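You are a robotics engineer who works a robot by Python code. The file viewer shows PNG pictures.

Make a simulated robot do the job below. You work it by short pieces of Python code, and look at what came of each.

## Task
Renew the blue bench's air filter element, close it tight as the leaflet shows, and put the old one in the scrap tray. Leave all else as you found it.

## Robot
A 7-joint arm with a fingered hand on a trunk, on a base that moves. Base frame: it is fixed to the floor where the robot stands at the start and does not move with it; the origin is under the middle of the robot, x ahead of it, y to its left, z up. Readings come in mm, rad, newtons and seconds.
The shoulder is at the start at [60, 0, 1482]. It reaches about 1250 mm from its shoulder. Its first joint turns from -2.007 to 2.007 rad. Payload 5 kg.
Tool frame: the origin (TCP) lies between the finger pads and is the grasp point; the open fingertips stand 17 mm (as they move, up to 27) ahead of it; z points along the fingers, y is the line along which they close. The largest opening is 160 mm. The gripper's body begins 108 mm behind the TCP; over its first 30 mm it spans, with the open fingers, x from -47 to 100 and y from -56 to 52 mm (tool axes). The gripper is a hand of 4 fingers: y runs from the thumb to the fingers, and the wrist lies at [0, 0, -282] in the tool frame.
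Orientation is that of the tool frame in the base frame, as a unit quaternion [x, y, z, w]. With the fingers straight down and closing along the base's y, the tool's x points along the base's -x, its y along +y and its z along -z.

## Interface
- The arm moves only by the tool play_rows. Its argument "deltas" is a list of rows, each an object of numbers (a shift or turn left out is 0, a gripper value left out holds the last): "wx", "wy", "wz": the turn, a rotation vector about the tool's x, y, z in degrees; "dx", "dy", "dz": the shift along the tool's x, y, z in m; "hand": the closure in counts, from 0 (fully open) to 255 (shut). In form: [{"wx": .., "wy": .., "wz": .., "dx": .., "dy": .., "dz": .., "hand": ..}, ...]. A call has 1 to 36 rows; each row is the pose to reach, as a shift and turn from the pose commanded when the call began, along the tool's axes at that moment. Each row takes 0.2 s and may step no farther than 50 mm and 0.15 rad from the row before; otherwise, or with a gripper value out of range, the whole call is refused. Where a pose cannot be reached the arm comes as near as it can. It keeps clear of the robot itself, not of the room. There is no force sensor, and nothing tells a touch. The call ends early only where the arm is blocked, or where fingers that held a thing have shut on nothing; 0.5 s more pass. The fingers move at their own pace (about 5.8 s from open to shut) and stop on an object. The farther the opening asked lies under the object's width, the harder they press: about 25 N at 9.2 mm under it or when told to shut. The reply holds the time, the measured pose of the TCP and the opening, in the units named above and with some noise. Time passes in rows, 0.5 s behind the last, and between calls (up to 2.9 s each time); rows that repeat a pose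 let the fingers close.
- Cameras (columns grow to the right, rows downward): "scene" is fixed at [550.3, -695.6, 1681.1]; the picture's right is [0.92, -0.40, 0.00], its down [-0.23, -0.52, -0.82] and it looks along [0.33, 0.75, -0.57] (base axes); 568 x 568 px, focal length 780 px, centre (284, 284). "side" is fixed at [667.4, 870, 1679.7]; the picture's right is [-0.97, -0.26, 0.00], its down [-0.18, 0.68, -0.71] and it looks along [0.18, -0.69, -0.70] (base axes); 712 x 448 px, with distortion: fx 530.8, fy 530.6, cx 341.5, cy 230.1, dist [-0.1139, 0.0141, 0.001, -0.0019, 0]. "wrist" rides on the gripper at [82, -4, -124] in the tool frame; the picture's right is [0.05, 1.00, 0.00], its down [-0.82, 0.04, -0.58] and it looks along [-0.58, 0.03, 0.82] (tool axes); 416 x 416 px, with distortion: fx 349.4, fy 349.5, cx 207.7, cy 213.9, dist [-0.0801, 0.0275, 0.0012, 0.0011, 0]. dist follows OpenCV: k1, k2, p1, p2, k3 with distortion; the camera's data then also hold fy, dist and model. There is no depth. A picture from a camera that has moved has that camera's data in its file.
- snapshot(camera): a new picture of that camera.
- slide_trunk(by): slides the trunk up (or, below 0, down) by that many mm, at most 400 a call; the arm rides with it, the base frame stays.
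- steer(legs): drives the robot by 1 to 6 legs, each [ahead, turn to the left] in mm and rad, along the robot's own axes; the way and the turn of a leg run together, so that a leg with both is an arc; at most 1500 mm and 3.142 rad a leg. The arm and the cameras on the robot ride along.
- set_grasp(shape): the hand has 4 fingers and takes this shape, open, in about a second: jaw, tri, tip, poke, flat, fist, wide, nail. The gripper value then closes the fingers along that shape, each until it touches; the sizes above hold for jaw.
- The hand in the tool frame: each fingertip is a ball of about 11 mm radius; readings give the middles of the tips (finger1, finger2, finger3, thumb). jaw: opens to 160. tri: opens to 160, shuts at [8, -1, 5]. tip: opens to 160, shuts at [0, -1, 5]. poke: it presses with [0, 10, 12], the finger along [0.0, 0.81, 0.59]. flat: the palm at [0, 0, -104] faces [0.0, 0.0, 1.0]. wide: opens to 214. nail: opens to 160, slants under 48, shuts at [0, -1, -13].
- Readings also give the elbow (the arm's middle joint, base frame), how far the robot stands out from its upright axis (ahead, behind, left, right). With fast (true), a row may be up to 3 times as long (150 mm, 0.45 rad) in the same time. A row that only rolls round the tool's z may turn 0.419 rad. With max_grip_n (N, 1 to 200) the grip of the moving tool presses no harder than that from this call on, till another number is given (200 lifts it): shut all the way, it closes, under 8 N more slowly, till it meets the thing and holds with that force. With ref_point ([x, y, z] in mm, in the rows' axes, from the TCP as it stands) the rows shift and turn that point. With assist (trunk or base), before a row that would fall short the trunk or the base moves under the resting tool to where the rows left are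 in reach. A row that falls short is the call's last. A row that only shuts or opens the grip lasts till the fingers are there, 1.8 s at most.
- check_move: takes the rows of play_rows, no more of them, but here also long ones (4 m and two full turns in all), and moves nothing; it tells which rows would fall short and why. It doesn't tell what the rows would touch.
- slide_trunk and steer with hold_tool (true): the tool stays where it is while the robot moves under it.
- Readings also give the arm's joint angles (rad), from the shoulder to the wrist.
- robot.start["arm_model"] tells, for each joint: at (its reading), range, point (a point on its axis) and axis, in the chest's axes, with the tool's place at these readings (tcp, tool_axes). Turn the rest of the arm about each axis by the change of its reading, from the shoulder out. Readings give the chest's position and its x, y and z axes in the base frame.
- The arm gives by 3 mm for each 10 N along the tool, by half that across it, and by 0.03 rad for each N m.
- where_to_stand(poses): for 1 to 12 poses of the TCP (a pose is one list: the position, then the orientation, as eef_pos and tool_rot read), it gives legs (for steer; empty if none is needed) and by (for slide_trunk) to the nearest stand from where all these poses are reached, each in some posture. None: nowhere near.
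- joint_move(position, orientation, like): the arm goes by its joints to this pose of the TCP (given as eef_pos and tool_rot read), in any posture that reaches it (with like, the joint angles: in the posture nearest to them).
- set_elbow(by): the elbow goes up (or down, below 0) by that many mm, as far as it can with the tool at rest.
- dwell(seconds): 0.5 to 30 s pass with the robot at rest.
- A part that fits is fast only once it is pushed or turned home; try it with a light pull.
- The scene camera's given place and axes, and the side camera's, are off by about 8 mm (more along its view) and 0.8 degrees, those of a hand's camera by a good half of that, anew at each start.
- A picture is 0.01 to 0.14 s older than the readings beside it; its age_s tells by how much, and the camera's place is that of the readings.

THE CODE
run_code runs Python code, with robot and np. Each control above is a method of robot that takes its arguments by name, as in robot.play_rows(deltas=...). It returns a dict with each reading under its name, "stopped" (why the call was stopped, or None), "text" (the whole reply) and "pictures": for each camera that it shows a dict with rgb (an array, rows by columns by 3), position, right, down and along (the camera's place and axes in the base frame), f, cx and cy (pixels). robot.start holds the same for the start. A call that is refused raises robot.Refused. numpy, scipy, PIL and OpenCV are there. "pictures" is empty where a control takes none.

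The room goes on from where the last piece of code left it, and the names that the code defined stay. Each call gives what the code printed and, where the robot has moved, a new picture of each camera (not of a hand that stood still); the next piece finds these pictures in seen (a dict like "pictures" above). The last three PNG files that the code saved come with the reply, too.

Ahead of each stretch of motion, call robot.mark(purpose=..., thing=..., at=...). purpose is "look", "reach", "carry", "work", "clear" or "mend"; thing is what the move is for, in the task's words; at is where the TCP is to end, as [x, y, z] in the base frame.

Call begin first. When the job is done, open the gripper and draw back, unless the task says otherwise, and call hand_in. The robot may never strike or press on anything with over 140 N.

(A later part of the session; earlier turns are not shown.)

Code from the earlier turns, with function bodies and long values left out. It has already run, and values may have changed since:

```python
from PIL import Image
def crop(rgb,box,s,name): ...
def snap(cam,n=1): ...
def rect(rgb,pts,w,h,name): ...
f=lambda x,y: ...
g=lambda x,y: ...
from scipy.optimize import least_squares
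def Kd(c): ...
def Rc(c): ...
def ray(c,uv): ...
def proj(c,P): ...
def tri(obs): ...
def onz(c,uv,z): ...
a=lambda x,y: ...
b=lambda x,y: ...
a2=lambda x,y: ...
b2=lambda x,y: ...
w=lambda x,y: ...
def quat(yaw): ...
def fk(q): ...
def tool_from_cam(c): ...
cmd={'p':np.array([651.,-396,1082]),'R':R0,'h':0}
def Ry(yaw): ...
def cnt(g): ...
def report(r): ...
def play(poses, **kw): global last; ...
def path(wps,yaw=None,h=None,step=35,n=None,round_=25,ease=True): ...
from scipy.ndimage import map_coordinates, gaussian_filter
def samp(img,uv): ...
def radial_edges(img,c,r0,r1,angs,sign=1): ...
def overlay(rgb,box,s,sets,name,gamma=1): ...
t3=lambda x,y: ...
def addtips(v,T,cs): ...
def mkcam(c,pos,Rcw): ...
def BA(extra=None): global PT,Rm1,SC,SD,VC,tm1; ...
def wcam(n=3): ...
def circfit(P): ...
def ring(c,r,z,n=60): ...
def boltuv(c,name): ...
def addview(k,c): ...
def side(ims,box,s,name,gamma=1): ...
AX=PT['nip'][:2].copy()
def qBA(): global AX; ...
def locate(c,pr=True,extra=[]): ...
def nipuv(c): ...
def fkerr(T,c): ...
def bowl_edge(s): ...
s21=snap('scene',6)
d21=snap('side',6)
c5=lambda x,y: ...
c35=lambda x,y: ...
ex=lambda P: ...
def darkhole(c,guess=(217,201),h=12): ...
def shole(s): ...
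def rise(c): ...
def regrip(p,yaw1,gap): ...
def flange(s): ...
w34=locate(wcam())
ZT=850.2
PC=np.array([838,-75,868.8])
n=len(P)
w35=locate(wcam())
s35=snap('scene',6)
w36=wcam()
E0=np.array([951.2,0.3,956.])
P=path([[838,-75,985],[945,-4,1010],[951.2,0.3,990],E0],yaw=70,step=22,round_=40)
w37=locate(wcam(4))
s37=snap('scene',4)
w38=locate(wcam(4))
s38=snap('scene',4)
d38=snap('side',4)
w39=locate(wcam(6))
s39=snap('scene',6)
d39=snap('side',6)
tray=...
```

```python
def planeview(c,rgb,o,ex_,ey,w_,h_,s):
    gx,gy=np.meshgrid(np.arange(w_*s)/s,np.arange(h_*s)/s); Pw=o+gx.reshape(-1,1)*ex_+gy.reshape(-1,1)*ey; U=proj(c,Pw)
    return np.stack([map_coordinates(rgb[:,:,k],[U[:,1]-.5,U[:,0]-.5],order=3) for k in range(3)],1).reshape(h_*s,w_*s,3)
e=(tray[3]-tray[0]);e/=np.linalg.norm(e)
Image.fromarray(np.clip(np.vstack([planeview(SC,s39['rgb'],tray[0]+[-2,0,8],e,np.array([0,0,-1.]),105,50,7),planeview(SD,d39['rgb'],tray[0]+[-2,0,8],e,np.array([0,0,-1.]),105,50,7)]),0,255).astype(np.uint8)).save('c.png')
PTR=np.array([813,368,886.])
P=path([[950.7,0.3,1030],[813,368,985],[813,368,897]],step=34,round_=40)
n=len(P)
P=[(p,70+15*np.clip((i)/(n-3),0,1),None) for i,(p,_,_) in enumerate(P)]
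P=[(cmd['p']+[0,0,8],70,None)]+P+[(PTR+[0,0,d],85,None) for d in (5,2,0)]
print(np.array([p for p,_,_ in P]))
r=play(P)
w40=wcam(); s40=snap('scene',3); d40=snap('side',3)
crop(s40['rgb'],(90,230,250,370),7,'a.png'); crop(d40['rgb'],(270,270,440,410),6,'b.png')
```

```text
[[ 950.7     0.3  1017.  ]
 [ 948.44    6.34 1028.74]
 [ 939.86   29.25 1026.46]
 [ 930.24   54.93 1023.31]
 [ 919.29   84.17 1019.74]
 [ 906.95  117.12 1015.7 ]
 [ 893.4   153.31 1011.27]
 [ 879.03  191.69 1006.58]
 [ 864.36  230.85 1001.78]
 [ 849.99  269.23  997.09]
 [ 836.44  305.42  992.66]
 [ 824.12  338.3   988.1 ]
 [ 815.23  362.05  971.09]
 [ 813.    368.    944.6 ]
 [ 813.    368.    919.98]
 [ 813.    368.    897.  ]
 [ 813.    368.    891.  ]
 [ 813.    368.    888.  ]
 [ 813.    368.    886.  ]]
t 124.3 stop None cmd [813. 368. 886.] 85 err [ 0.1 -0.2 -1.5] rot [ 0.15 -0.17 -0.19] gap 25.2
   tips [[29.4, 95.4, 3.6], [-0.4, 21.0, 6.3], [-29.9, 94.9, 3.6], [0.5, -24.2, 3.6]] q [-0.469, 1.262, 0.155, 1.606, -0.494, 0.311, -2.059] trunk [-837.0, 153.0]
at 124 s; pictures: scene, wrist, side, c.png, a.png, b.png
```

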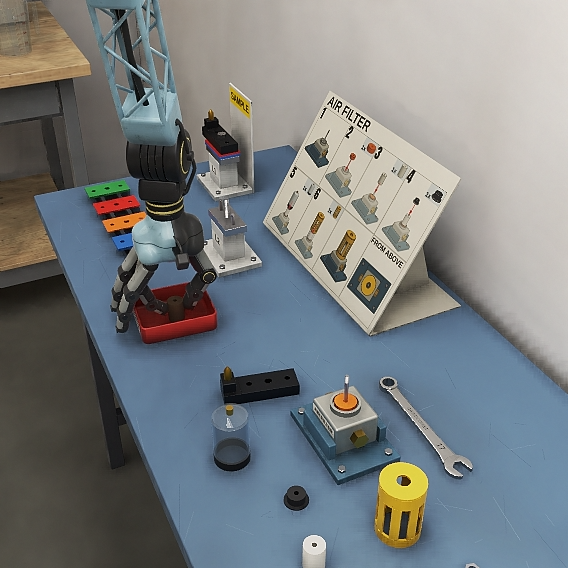

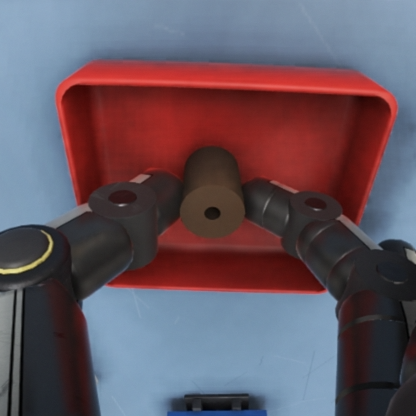

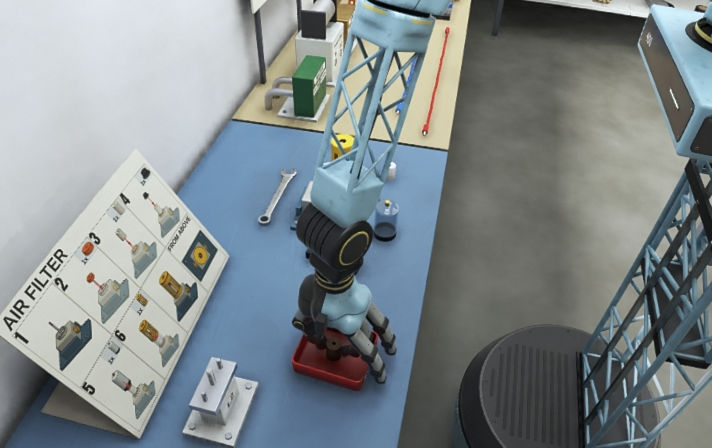

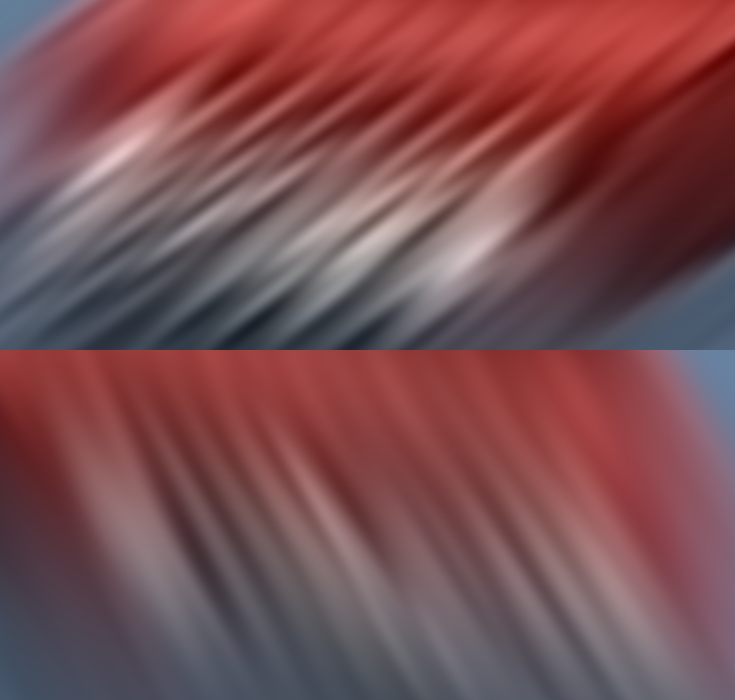

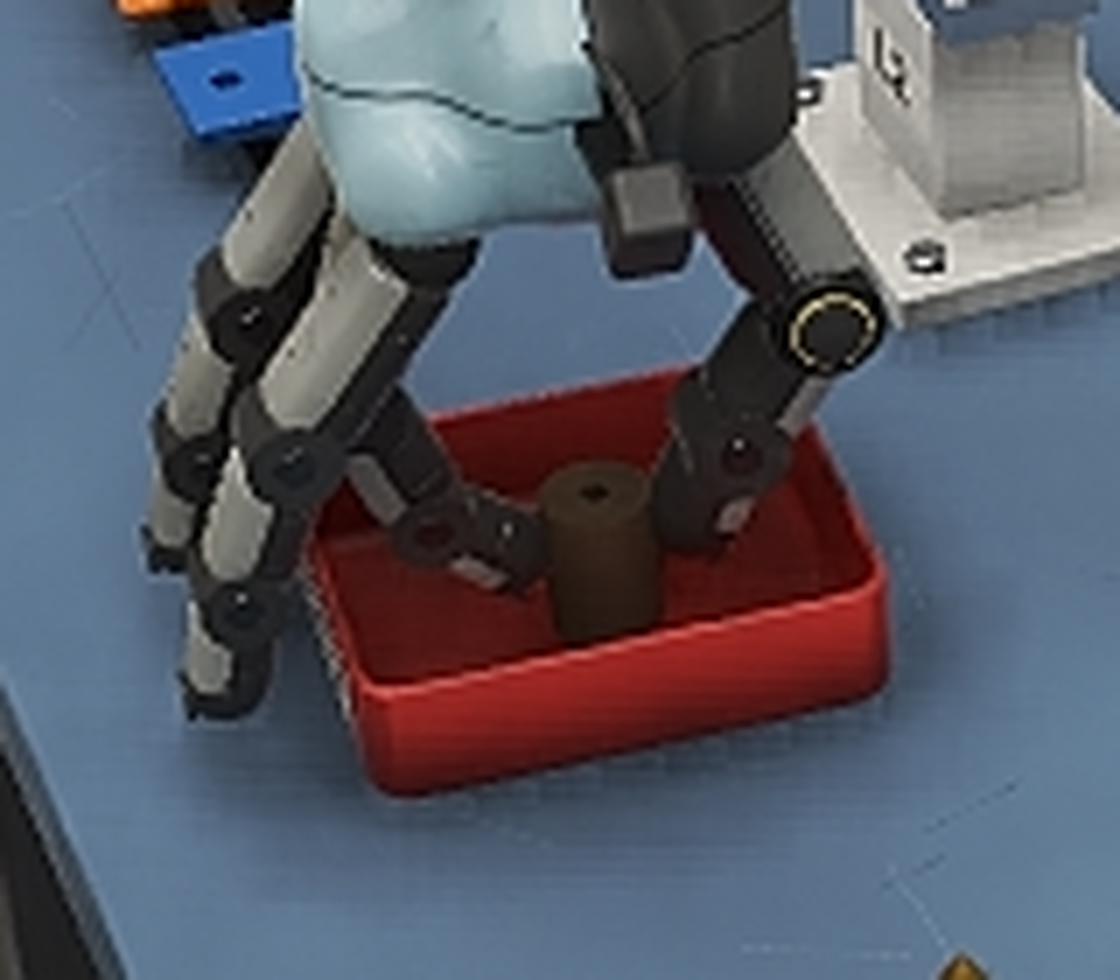

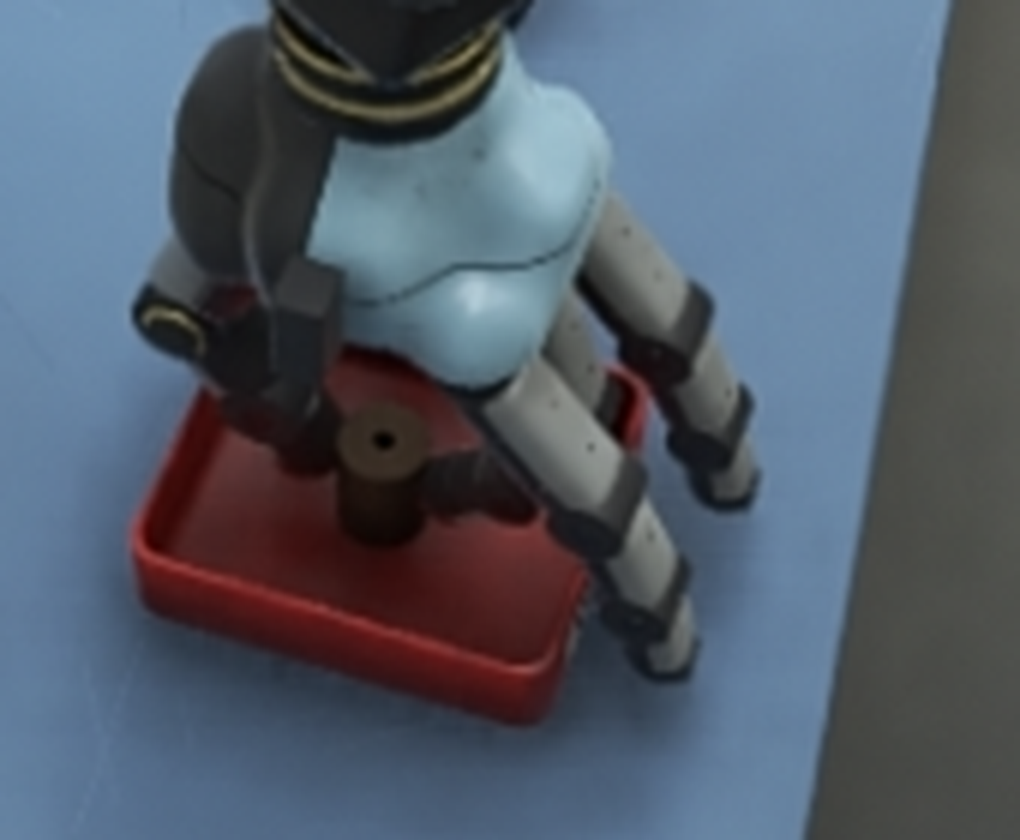

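```python
robot.mark(purpose='clear',thing='old filter element',at=list(PTR))
r=play([(cmd['p'],85,cnt(40))])
w41=wcam()
NE=PT['elem'].copy()
robot.mark(purpose='reach',thing='new filter element',at=[NE[0],NE[1],882])
P=path([[813,368,995],[820,-150,990],[NE[0],NE[1],935],[NE[0],NE[1],918]],step=36,round_=60)
n=len(P)
P=[(p,85-15*np.clip((i-3)/(n-6),0,1),cnt(46) if i>2 else None) for i,(p,_,_) in enumerate(P)]
print(np.array([p for p,_,_ in P]))
r=play(P)
w42=wcam(5); s42=snap('scene',3)
overlay(w42['rgb'],(140,80,300,260),6,[proj(w42,ring(NE,14,NE[2])),proj(w42,ring(NE,14,ZT))],'a.png'); crop(w41['rgb'],(0,0,416,416),2,'b.png')
```

```text
t 125.8 stop None cmd [813. 368. 886.] 85 err [ 0.1  0.1 -1.8] rot [ 0.15 -0.17 -0.19] gap 41.6
   tips [[30.3, 123.6, -14.2], [0.6, 30.7, 6.2], [-29.9, 121.5, -12.7], [0.0, -33.3, 3.1]] q [-0.471, 1.262, 0.155, 1.604, -0.494, 0.312, -2.059] trunk [-837.0, 153.0]
[[ 813.    368.    911.12]
 [ 813.    368.    937.38]
 [ 813.05  364.11  965.37]
 [ 813.32  344.04  988.32]
 [ 813.78  310.23  994.44]
 [ 814.3   272.01  994.07]
 [ 814.86  230.59  993.67]
 [ 815.45  186.59  993.25]
 [ 816.07  140.92  992.81]
 [ 816.69   94.68  992.36]
 [ 817.31   49.02  991.92]
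 [ 817.91    5.02  991.5 ]
 [ 818.46  -36.41  991.1 ]
 [ 818.98  -74.63  990.73]
 [ 819.45 -109.36  990.39]
 [ 819.85 -140.13  986.15]
 [ 820.05 -159.99  966.59]
 [ 820.1  -170.79  942.66]
 [ 820.12 -174.15  918.  ]]
t 130.1 stop None cmd [ 820.12 -174.15  918.  ] 70.0 err [-1.12  0.45  0.  ] rot [ 0.13 -0.19 -0.04] gap 47.5
   tips [[30.3, 123.6, -14.2], [0.1, 33.9, 6.6], [-30.3, 123.6, -14.3], [0.1, -34.8, 3.3]] q [0.412, 1.152, 0.124, 1.855, -0.682, 0.176, -2.478] trunk [-837.0, 153.0]
at 130 s; pictures: scene, wrist, side, a.png, b.png
```

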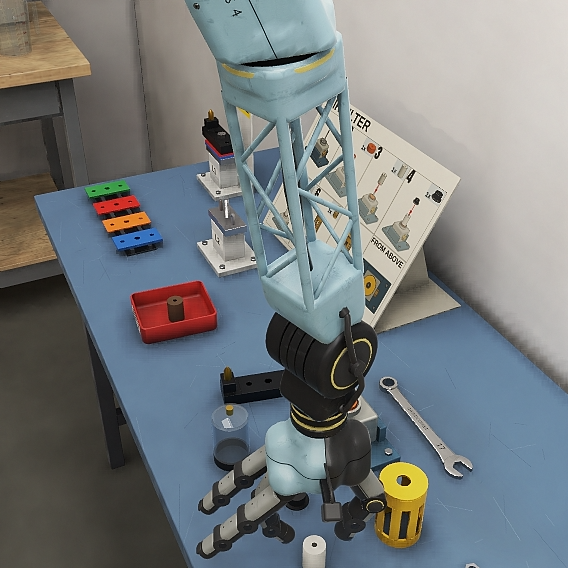

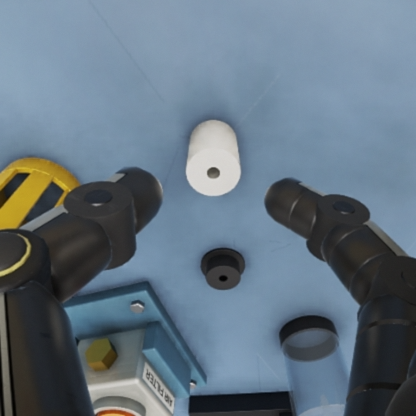

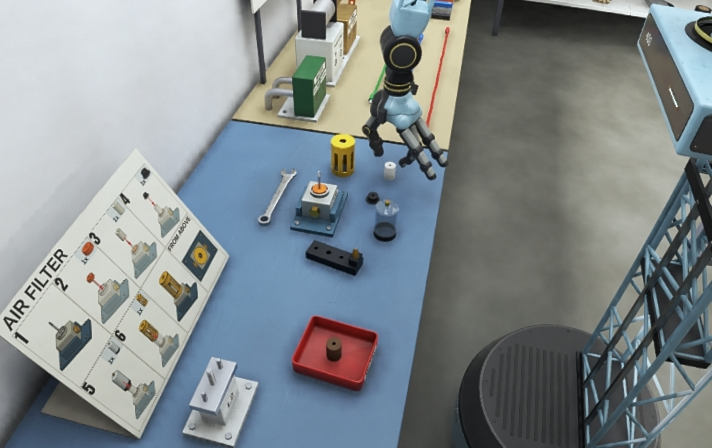

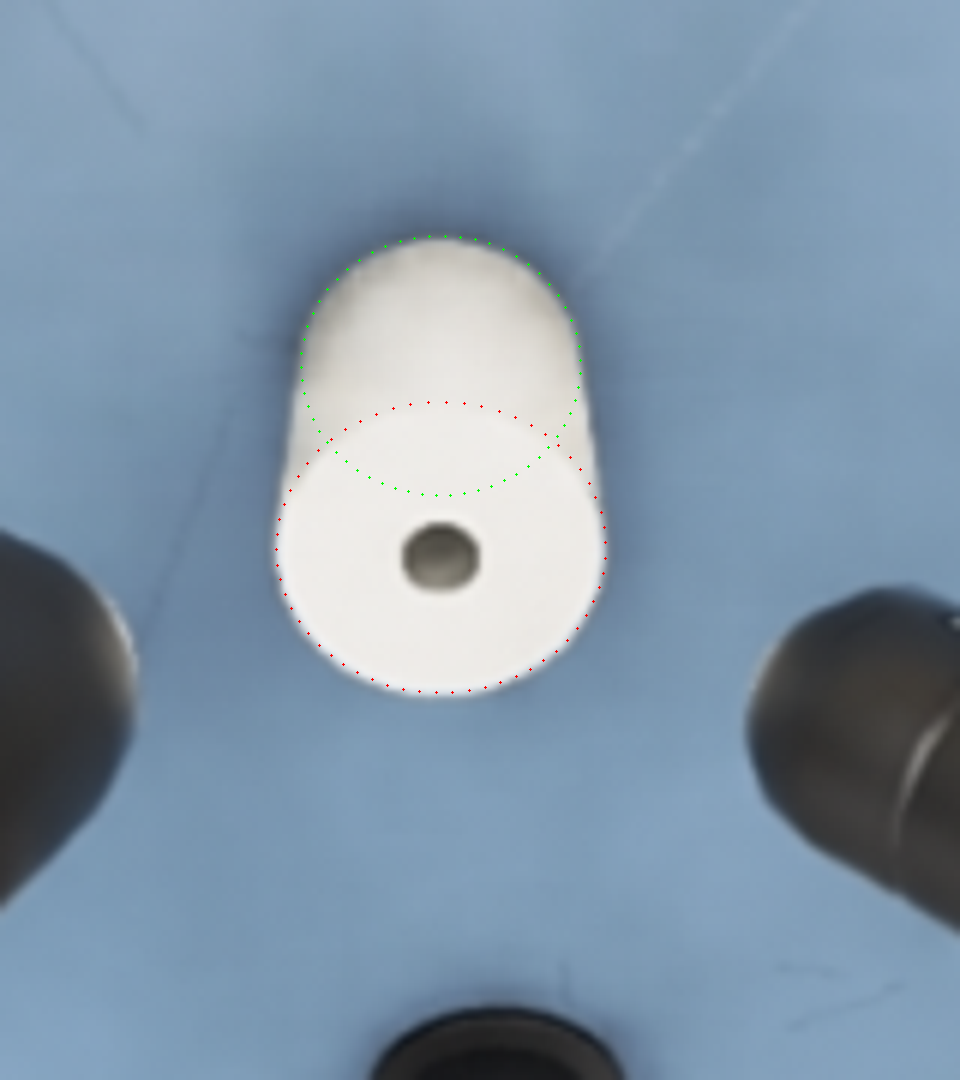

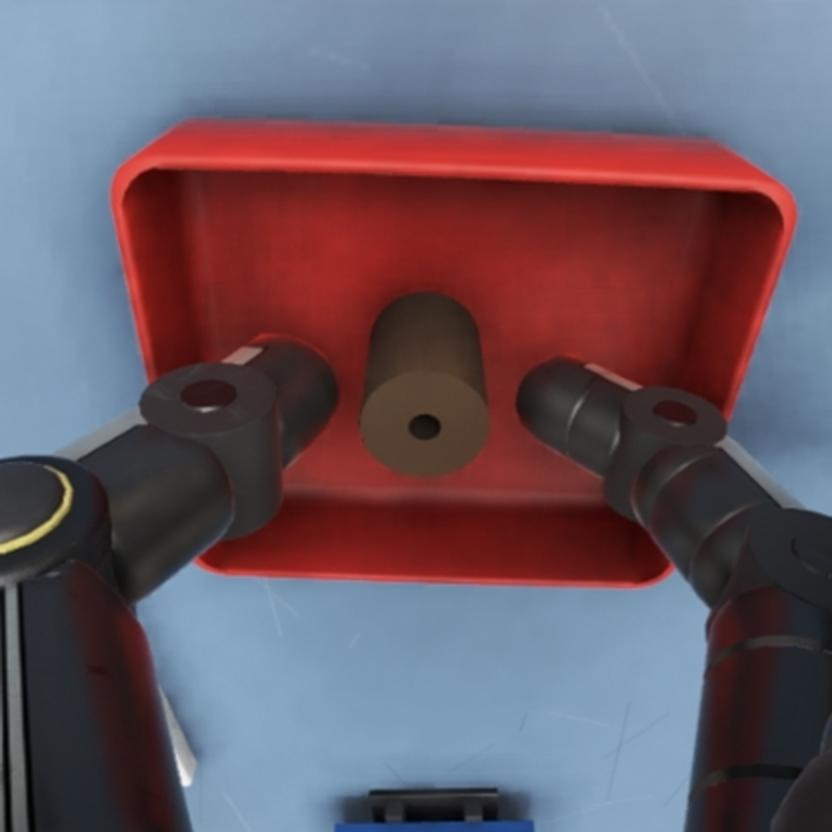

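```python
r=play(path([[NE[0],NE[1],883]],h=cnt(40),n=4))
w43=wcam(5); print(darkhole(w43,(213,213),14),darkhole(w39,(213,213),14))
h43=darkhole(w43,(213,213),14)
if np.abs(h43-[213,213]).max()<4:
    r=play([(cmd['p'],70,255)],max_grip_n=12)
    w44=wcam(5); print(darkhole(w44,(213,213),14))
    side([w39['rgb'],w43['rgb'],w44['rgb']],(160,130,270,260),5,'a.png')
```

```text
t 131.3 stop None cmd [ 820.12 -174.15  883.  ] 70.0 err [-1.32 -0.75 -1.2 ] rot [ 0.07 -0.09 -0.04] gap 38.2
   tips [[30.3, 123.6, -14.2], [-0.1, 29.8, 7.2], [-30.0, 118.7, -9.7], [0.9, -33.0, 4.3]] q [0.396, 1.216, 0.103, 1.81, -0.693, 0.148, -2.464] trunk [-837.0, 153.0]
[213.62 214.36] [212.58 213.23]
t 132.8 stop None cmd [ 820.12 -174.15  883.  ] 70 err [-1.12 -0.95 -1.6 ] rot [ 0.07 -0.09 -0.04] gap 22.3
   tips [[30.1, 110.7, -3.3], [-0.3, 20.6, 6.2], [-29.7, 111.7, -3.8], [0.1, -24.6, 3.9]] q [0.394, 1.218, 0.103, 1.81, -0.693, 0.148, -2.464] trunk [-837.0, 153.0]
[213.58 215.15]
at 133 s; pictures: scene, wrist, side, a.png
```

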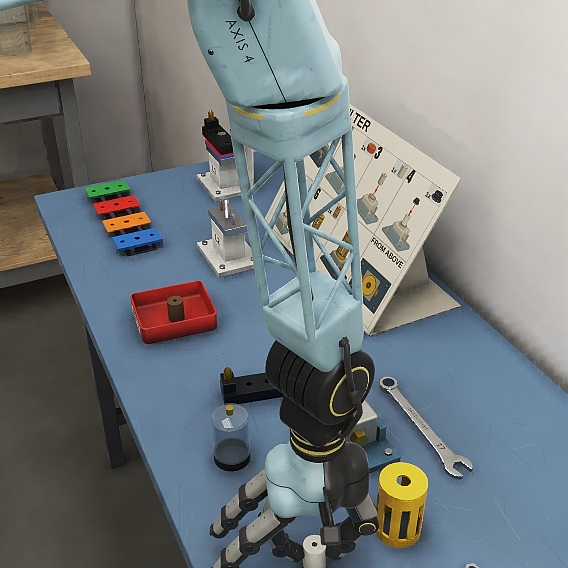

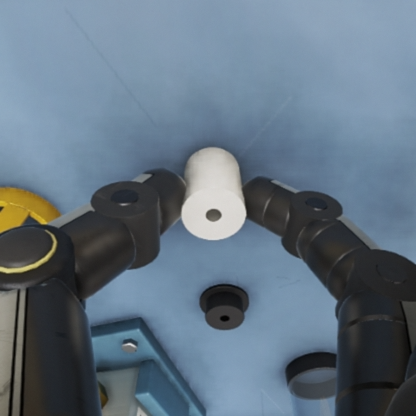

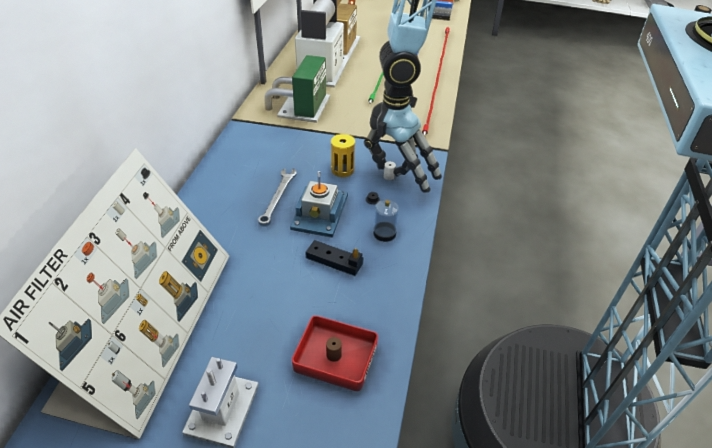

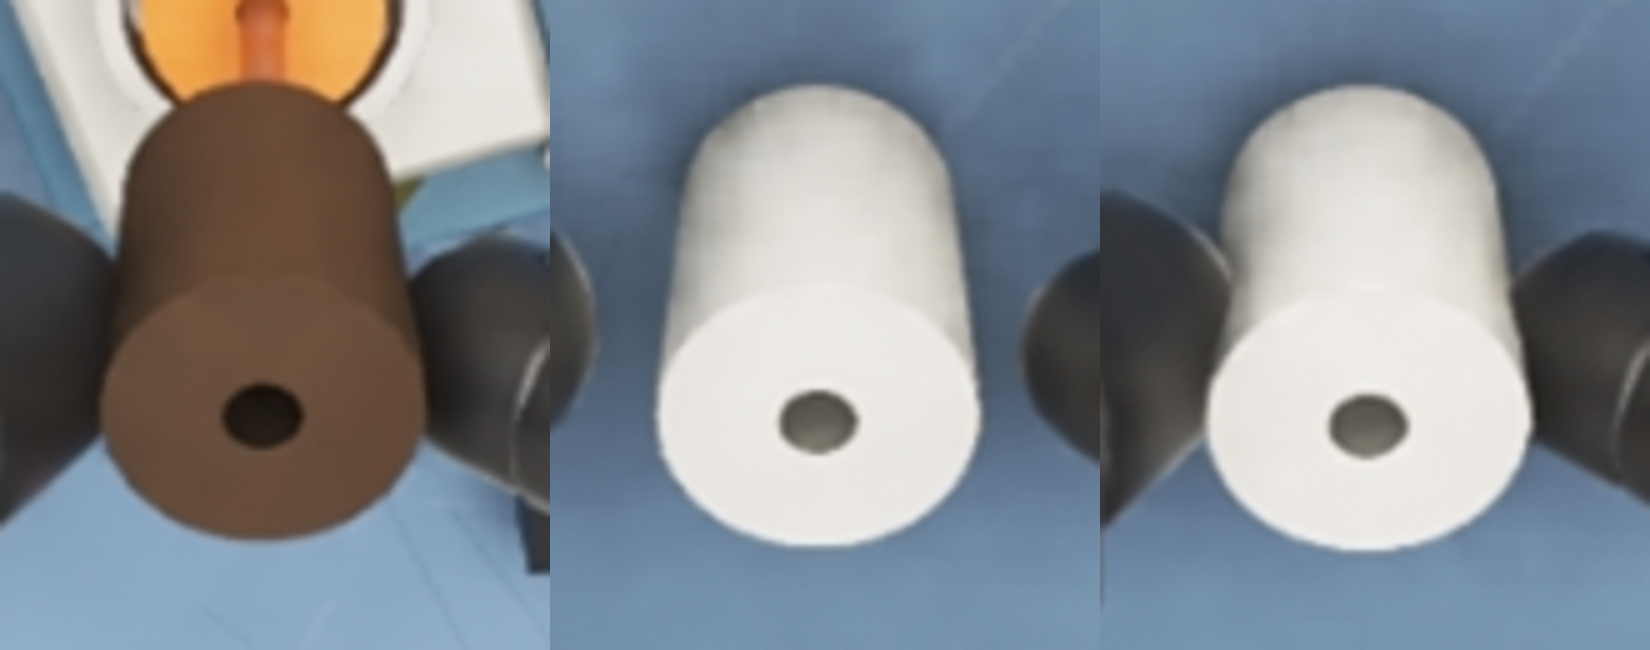

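```python
robot.mark(purpose='carry',thing='new filter element (onto the rod)',at=[950.7,0,955.5])
P=path([[NE[0],NE[1],995],[950.7,0,1036],[950.7,0,1009]],step=24,round_=45)
print(np.array([p for p,_,_ in P]))
r=play(P)
w45=locate(wcam(6)); s45=snap('scene',6); d45=snap('side',6); print(darkhole(w45,(213,213),14))
side([w39['rgb'],w45['rgb']],(140,80,300,260),5,'a.png',gamma=1);side([s39['rgb'],s45['rgb']],(315,330,385,430),10,'b.png',gamma=.8);side([d39['rgb'],d45['rgb']],(285,135,355,225),10,'c.png',gamma=.8)
```

```text
[[ 820.12 -174.15  899.1 ]
 [ 820.12 -174.15  916.34]
 [ 820.12 -174.15  935.67]
 [ 820.41 -173.76  957.66]
 [ 824.83 -167.86  981.05]
 [ 837.09 -151.51  998.32]
 [ 853.81 -129.22 1005.58]
 [ 871.19 -106.04 1011.04]
 [ 888.22  -83.32 1016.38]
 [ 904.28  -61.9  1021.43]
 [ 918.91  -42.4  1026.02]
 [ 931.88  -25.1  1030.09]
 [ 943.28   -9.89 1033.61]
 [ 950.6    -0.14 1025.09]
 [ 950.7     0.   1009.  ]]
t 136.3 stop None cmd [ 950.7    0.  1009. ] 70.0 err [-1.7  0.2 -1.5] rot [ 0.07 -0.09 -0.04] gap 22.3
   tips [[30.0, 96.5, 3.6], [-0.3, 20.6, 6.2], [-29.9, 95.3, 3.2], [0.1, -24.6, 3.9]] q [0.199, 1.079, 0.271, 1.663, -0.541, 0.473, -2.37] trunk [-837.0, 153.0]
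  locate 2 tcp [ 949.37    0.51 1007.37] -cmd [-1.33  0.51 -1.63] rot [ 0.07 -0.1  -0.08] cost 0.2
[213.65 215.16]
at 136 s; pictures: scene, wrist, side, a.png, b.png, c.png
```

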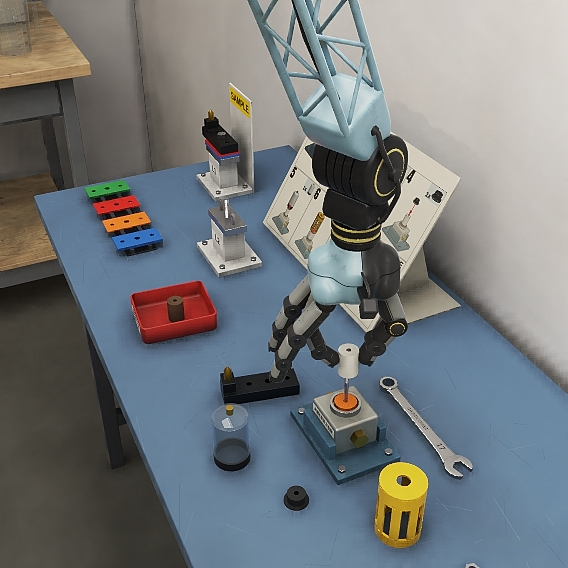

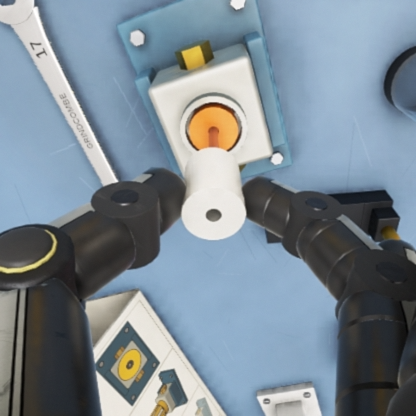

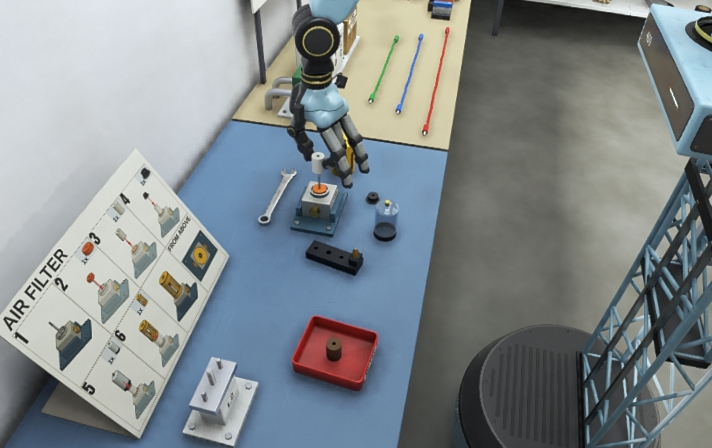

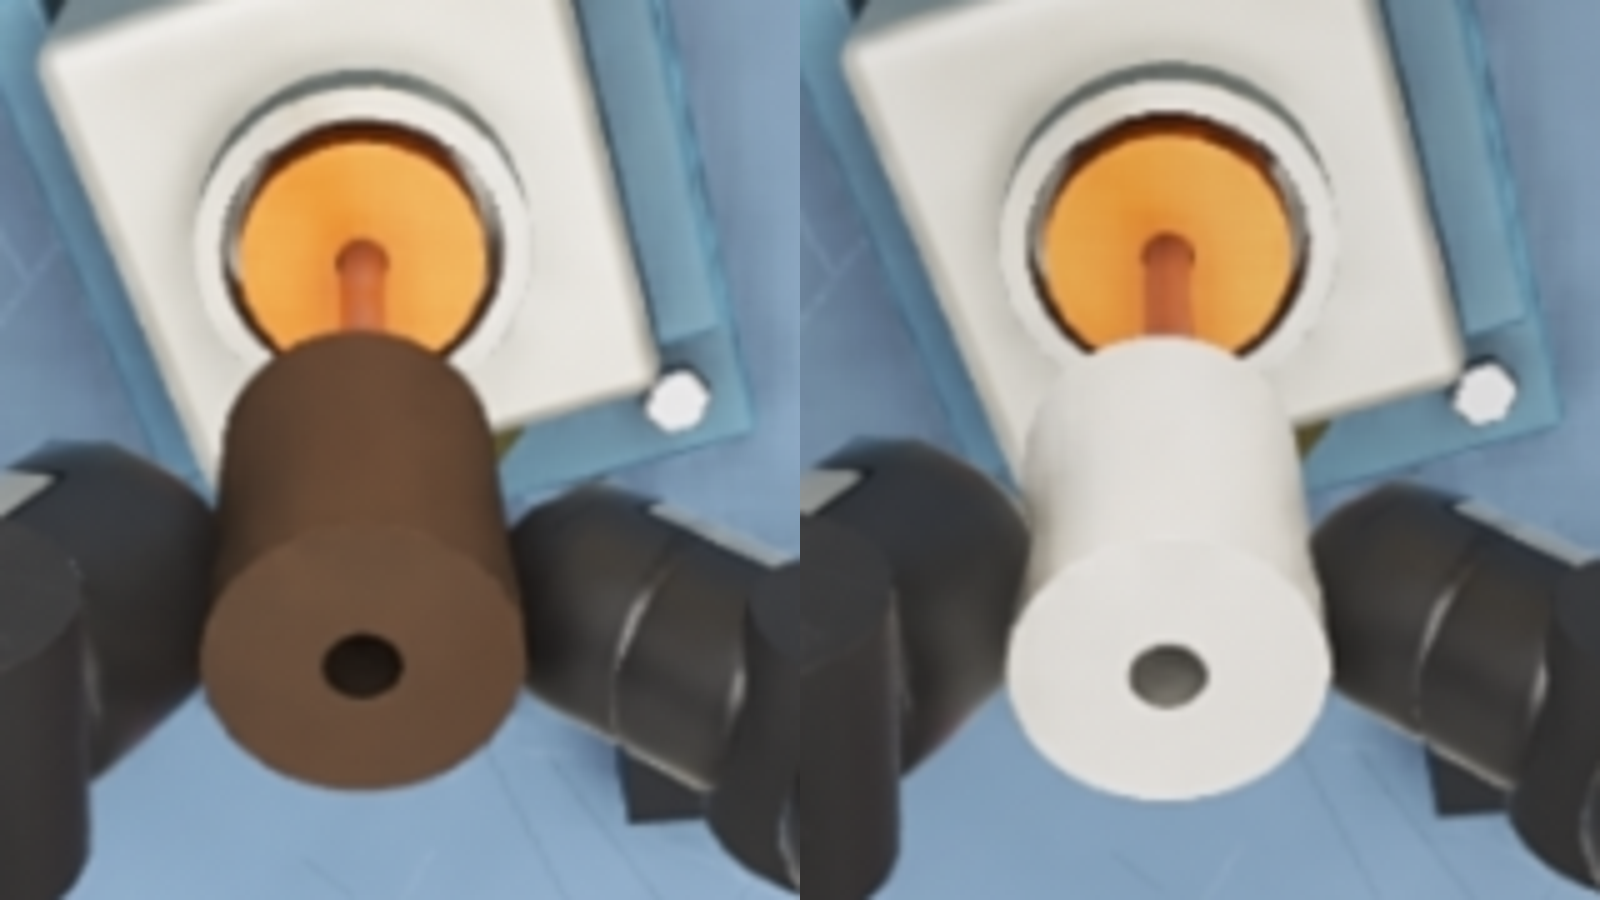

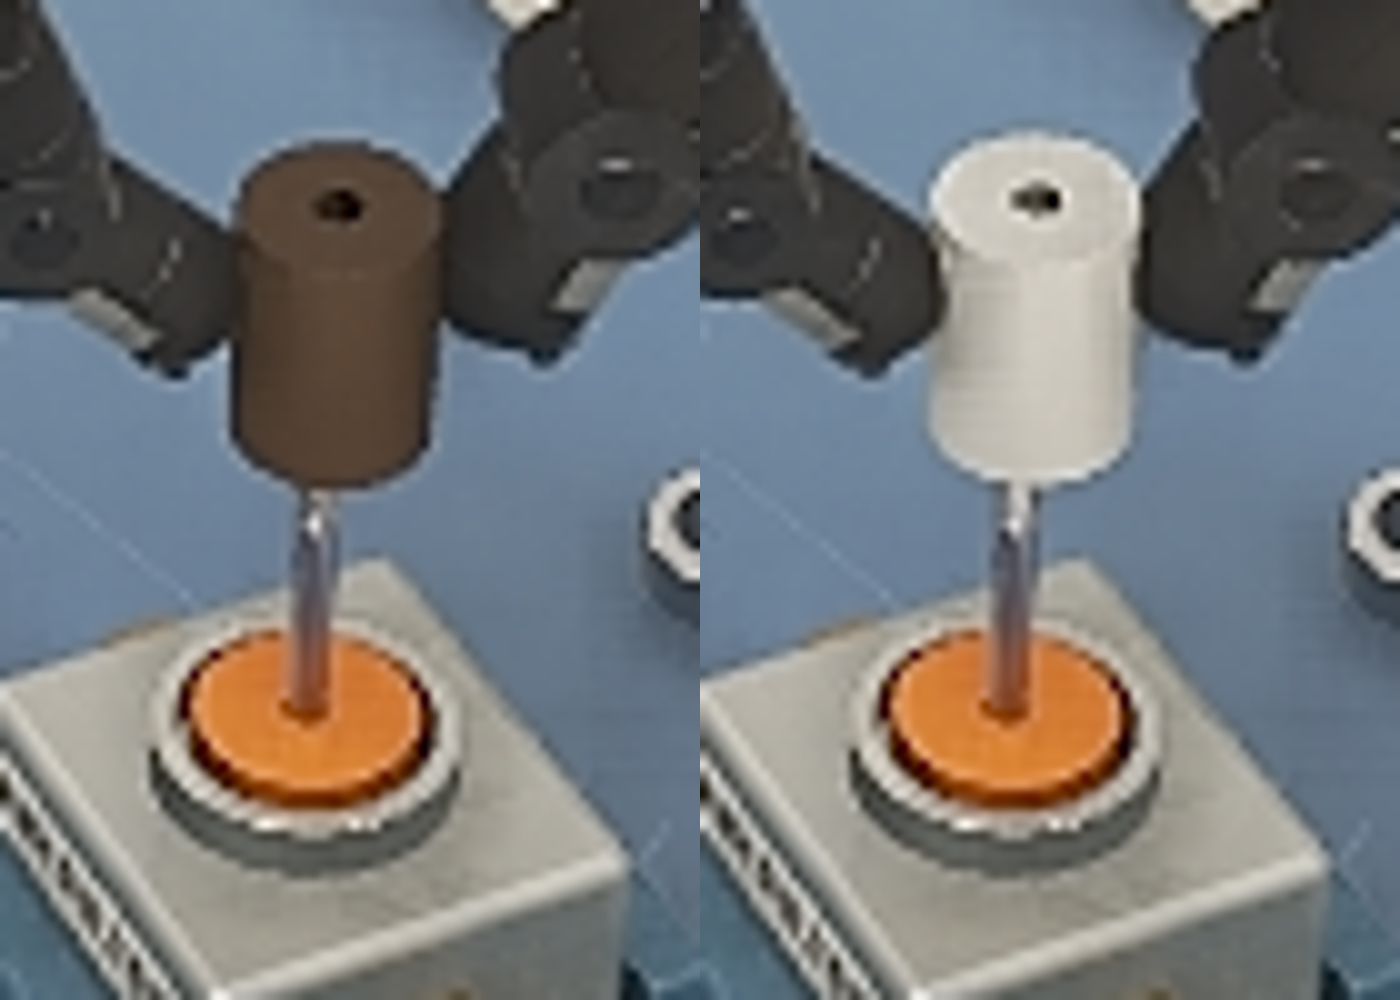

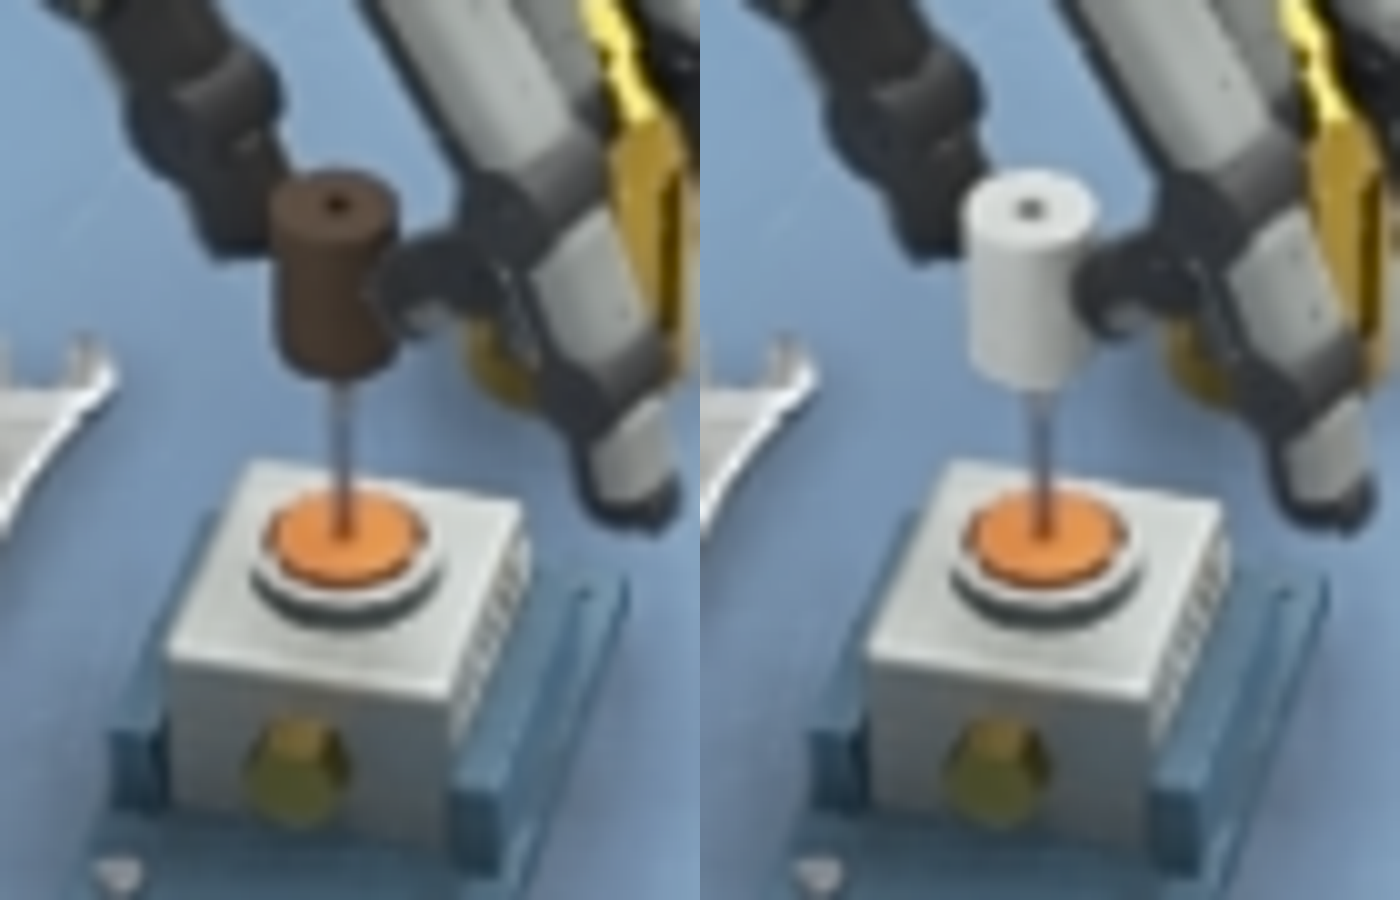

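```python
def spot(c,g,h=2.6,pol=1):
    im=c['rgb'].mean(2); g=np.array(g,float)
    for it in range(4):
        gx,gy=np.meshgrid(np.arange(-h,h+.01,.1),np.arange(-h,h+.01,.1)); m=gx**2+gy**2<=h*h
        U=np.c_[gx[m]+g[0],gy[m]+g[1]]; v=pol*samp(im,U); wgt=np.clip((np.percentile(v,80)*.7+v.min()*.3)-v,0,None); g=(U*wgt[:,None]).sum(0)/wgt.sum()
    return g
def tri_px(O):
    P0=tri([(c,u) for c,u,s in O])[0]; s=least_squares(lambda P:np.concatenate([(proj(c,P)[0]-u)/s for c,u,s in O]),P0); return s.x,s.fun
for wv,s,d in((w39,s39,d39),(w45,s45,d45)):
    a_=spot(s,(315+34,330+20.2)); b_=spot(d,(285+33.3,135+20.6),2); c_=darkhole(wv,(213,213),14)
    Pq,e=tri_px([(SC,a_,.2),(SD,b_,.2),(wv,c_,.4)]); print(a_,b_,Pq,e,'rel axis',Pq[:2]-AX,'in tool',wv['R'].inv().apply(Pq-wv['tcp']))
print(spot(s21,(347.3,372)),proj(SC,PT['hole']),spot(d21,(280+271/7,120+348/7),2),proj(SD,PT['hole']))
overlay(w45['rgb'],(140,80,300,260),6,[proj(w45,ring(Pq,14,Pq[2])),proj(w45,ring(Pq,14,Pq[2]-38)),proj(w45,ring(AX,16.8,923.3)),proj(w45,ring(AX,3.5,923.3,20))],'a.png')
```

```text
[349.24 350.65] [318.75 155.49] [ 950.36   -0.79 1014.35] [-1.56 -0.01 -1.11 -0.74 -0.52 -0.36] rel axis [ 0.09 -0.57] in tool [ 0.31 -1.77 -7.06]
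[349.02 349.99] [318.09 155.98] [ 950.92    0.97 1014.03] [-1.7  -0.17 -0.21 -0.43 -0.94 -0.3 ] rel axis [0.65 1.18] in tool [-0.97 -1.3  -6.65]
[347.31 372.16] [[347.29 372.02]] [318.95 169.66] [[318.92 169.63]]
at 136 s; pictures: a.png
```

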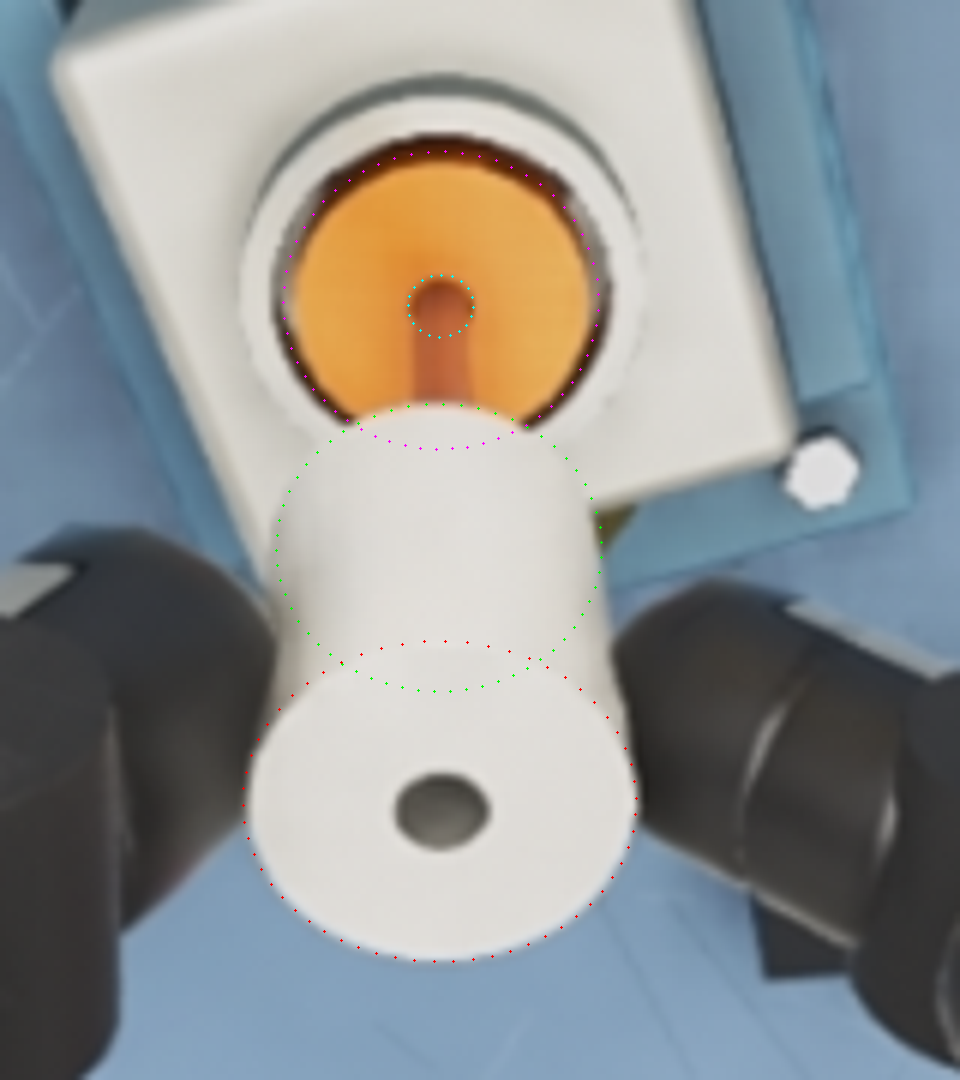

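```python
def measure_top(ztool,guess=(213,213),h=14):
    wv=locate(wcam(4)); s=snap('scene',4); d=snap('side',4)
    c_=darkhole(wv,guess,h); P0=onz(wv,c_,wv['tcp'][2]-ztool)
    a_=spot(s,proj(SC,P0)[0]); b_=spot(d,proj(SD,P0)[0],2)
    Pq,e=tri_px([(SC,a_,.2),(SD,b_,.2),(wv,c_,.4)]); print('  hole px',c_,'wrist only',P0-np.r_[AX,0],'tri',Pq-np.r_[AX,0],e)
    return wv,s,d,Pq
r=play(path([cmd['p']+[-.55,-1.1,-4.5]],n=2))
w46,s46,d46,Pq=measure_top(-6.7)
off=Pq[:2]-AX
if np.linalg.norm(off)<.7:
    r=play(path([cmd['p']+[-off[0]*.7,-off[1]*.7,-8]],n=4,ease=False))
    w47,s47,d47,Pq=measure_top(-6.7)
    side([w46['rgb'],w47['rgb']],(140,80,300,260),5,'a.png');side([s46['rgb'],s47['rgb']],(315,330,385,430),10,'b.png',gamma=.8)
```

```text
t 137.0 stop None cmd [ 950.15   -1.1  1004.5 ] 70.0 err [-0.65 -0.2  -0.8 ] rot [ 0.07 -0.09 -0.04] gap 22.3
   tips [[30.0, 96.5, 3.6], [-0.3, 20.6, 6.2], [-29.9, 95.3, 3.2], [0.1, -24.6, 3.9]] q [0.199, 1.086, 0.267, 1.662, -0.543, 0.466, -2.37] trunk [-837.0, 153.0]
  locate 2 tcp [ 949.05   -0.32 1004.03] -cmd [-1.1   0.78 -0.47] rot [ 0.09 -0.08 -0.06] cost 0.7
  hole px [213.65 215.16] wrist only [   0.18    0.42 1010.73] tri [   0.19    0.65 1010.26] [-0.1  -0.53 -1.03 -0.12  0.32 -0.53]
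t 138.3 stop None cmd [950.02  -1.55 996.5 ] 70.0 err [-0.92 -0.55  0.2 ] rot [ 0.07 -0.09 -0.04] gap 22.3
   tips [[30.0, 96.5, 3.6], [-0.3, 20.6, 6.2], [-29.9, 95.3, 3.2], [0.1, -24.6, 3.9]] q [0.197, 1.096, 0.264, 1.658, -0.546, 0.459, -2.368] trunk [-837.0, 153.0]
  locate 2 tcp [948.26  -1.53 996.83] -cmd [-1.76  0.03  0.33] rot [ 0.08 -0.07 -0.02] cost 0.6
  hole px [213.79 214.77] wrist only [  -0.73   -0.96 1003.53] tri [  -0.68   -0.78 1003.15] [-0.06 -0.64 -0.03  0.25 -0.02 -0.4 ]
at 138 s; pictures: scene, wrist, side, a.png, b.png
```

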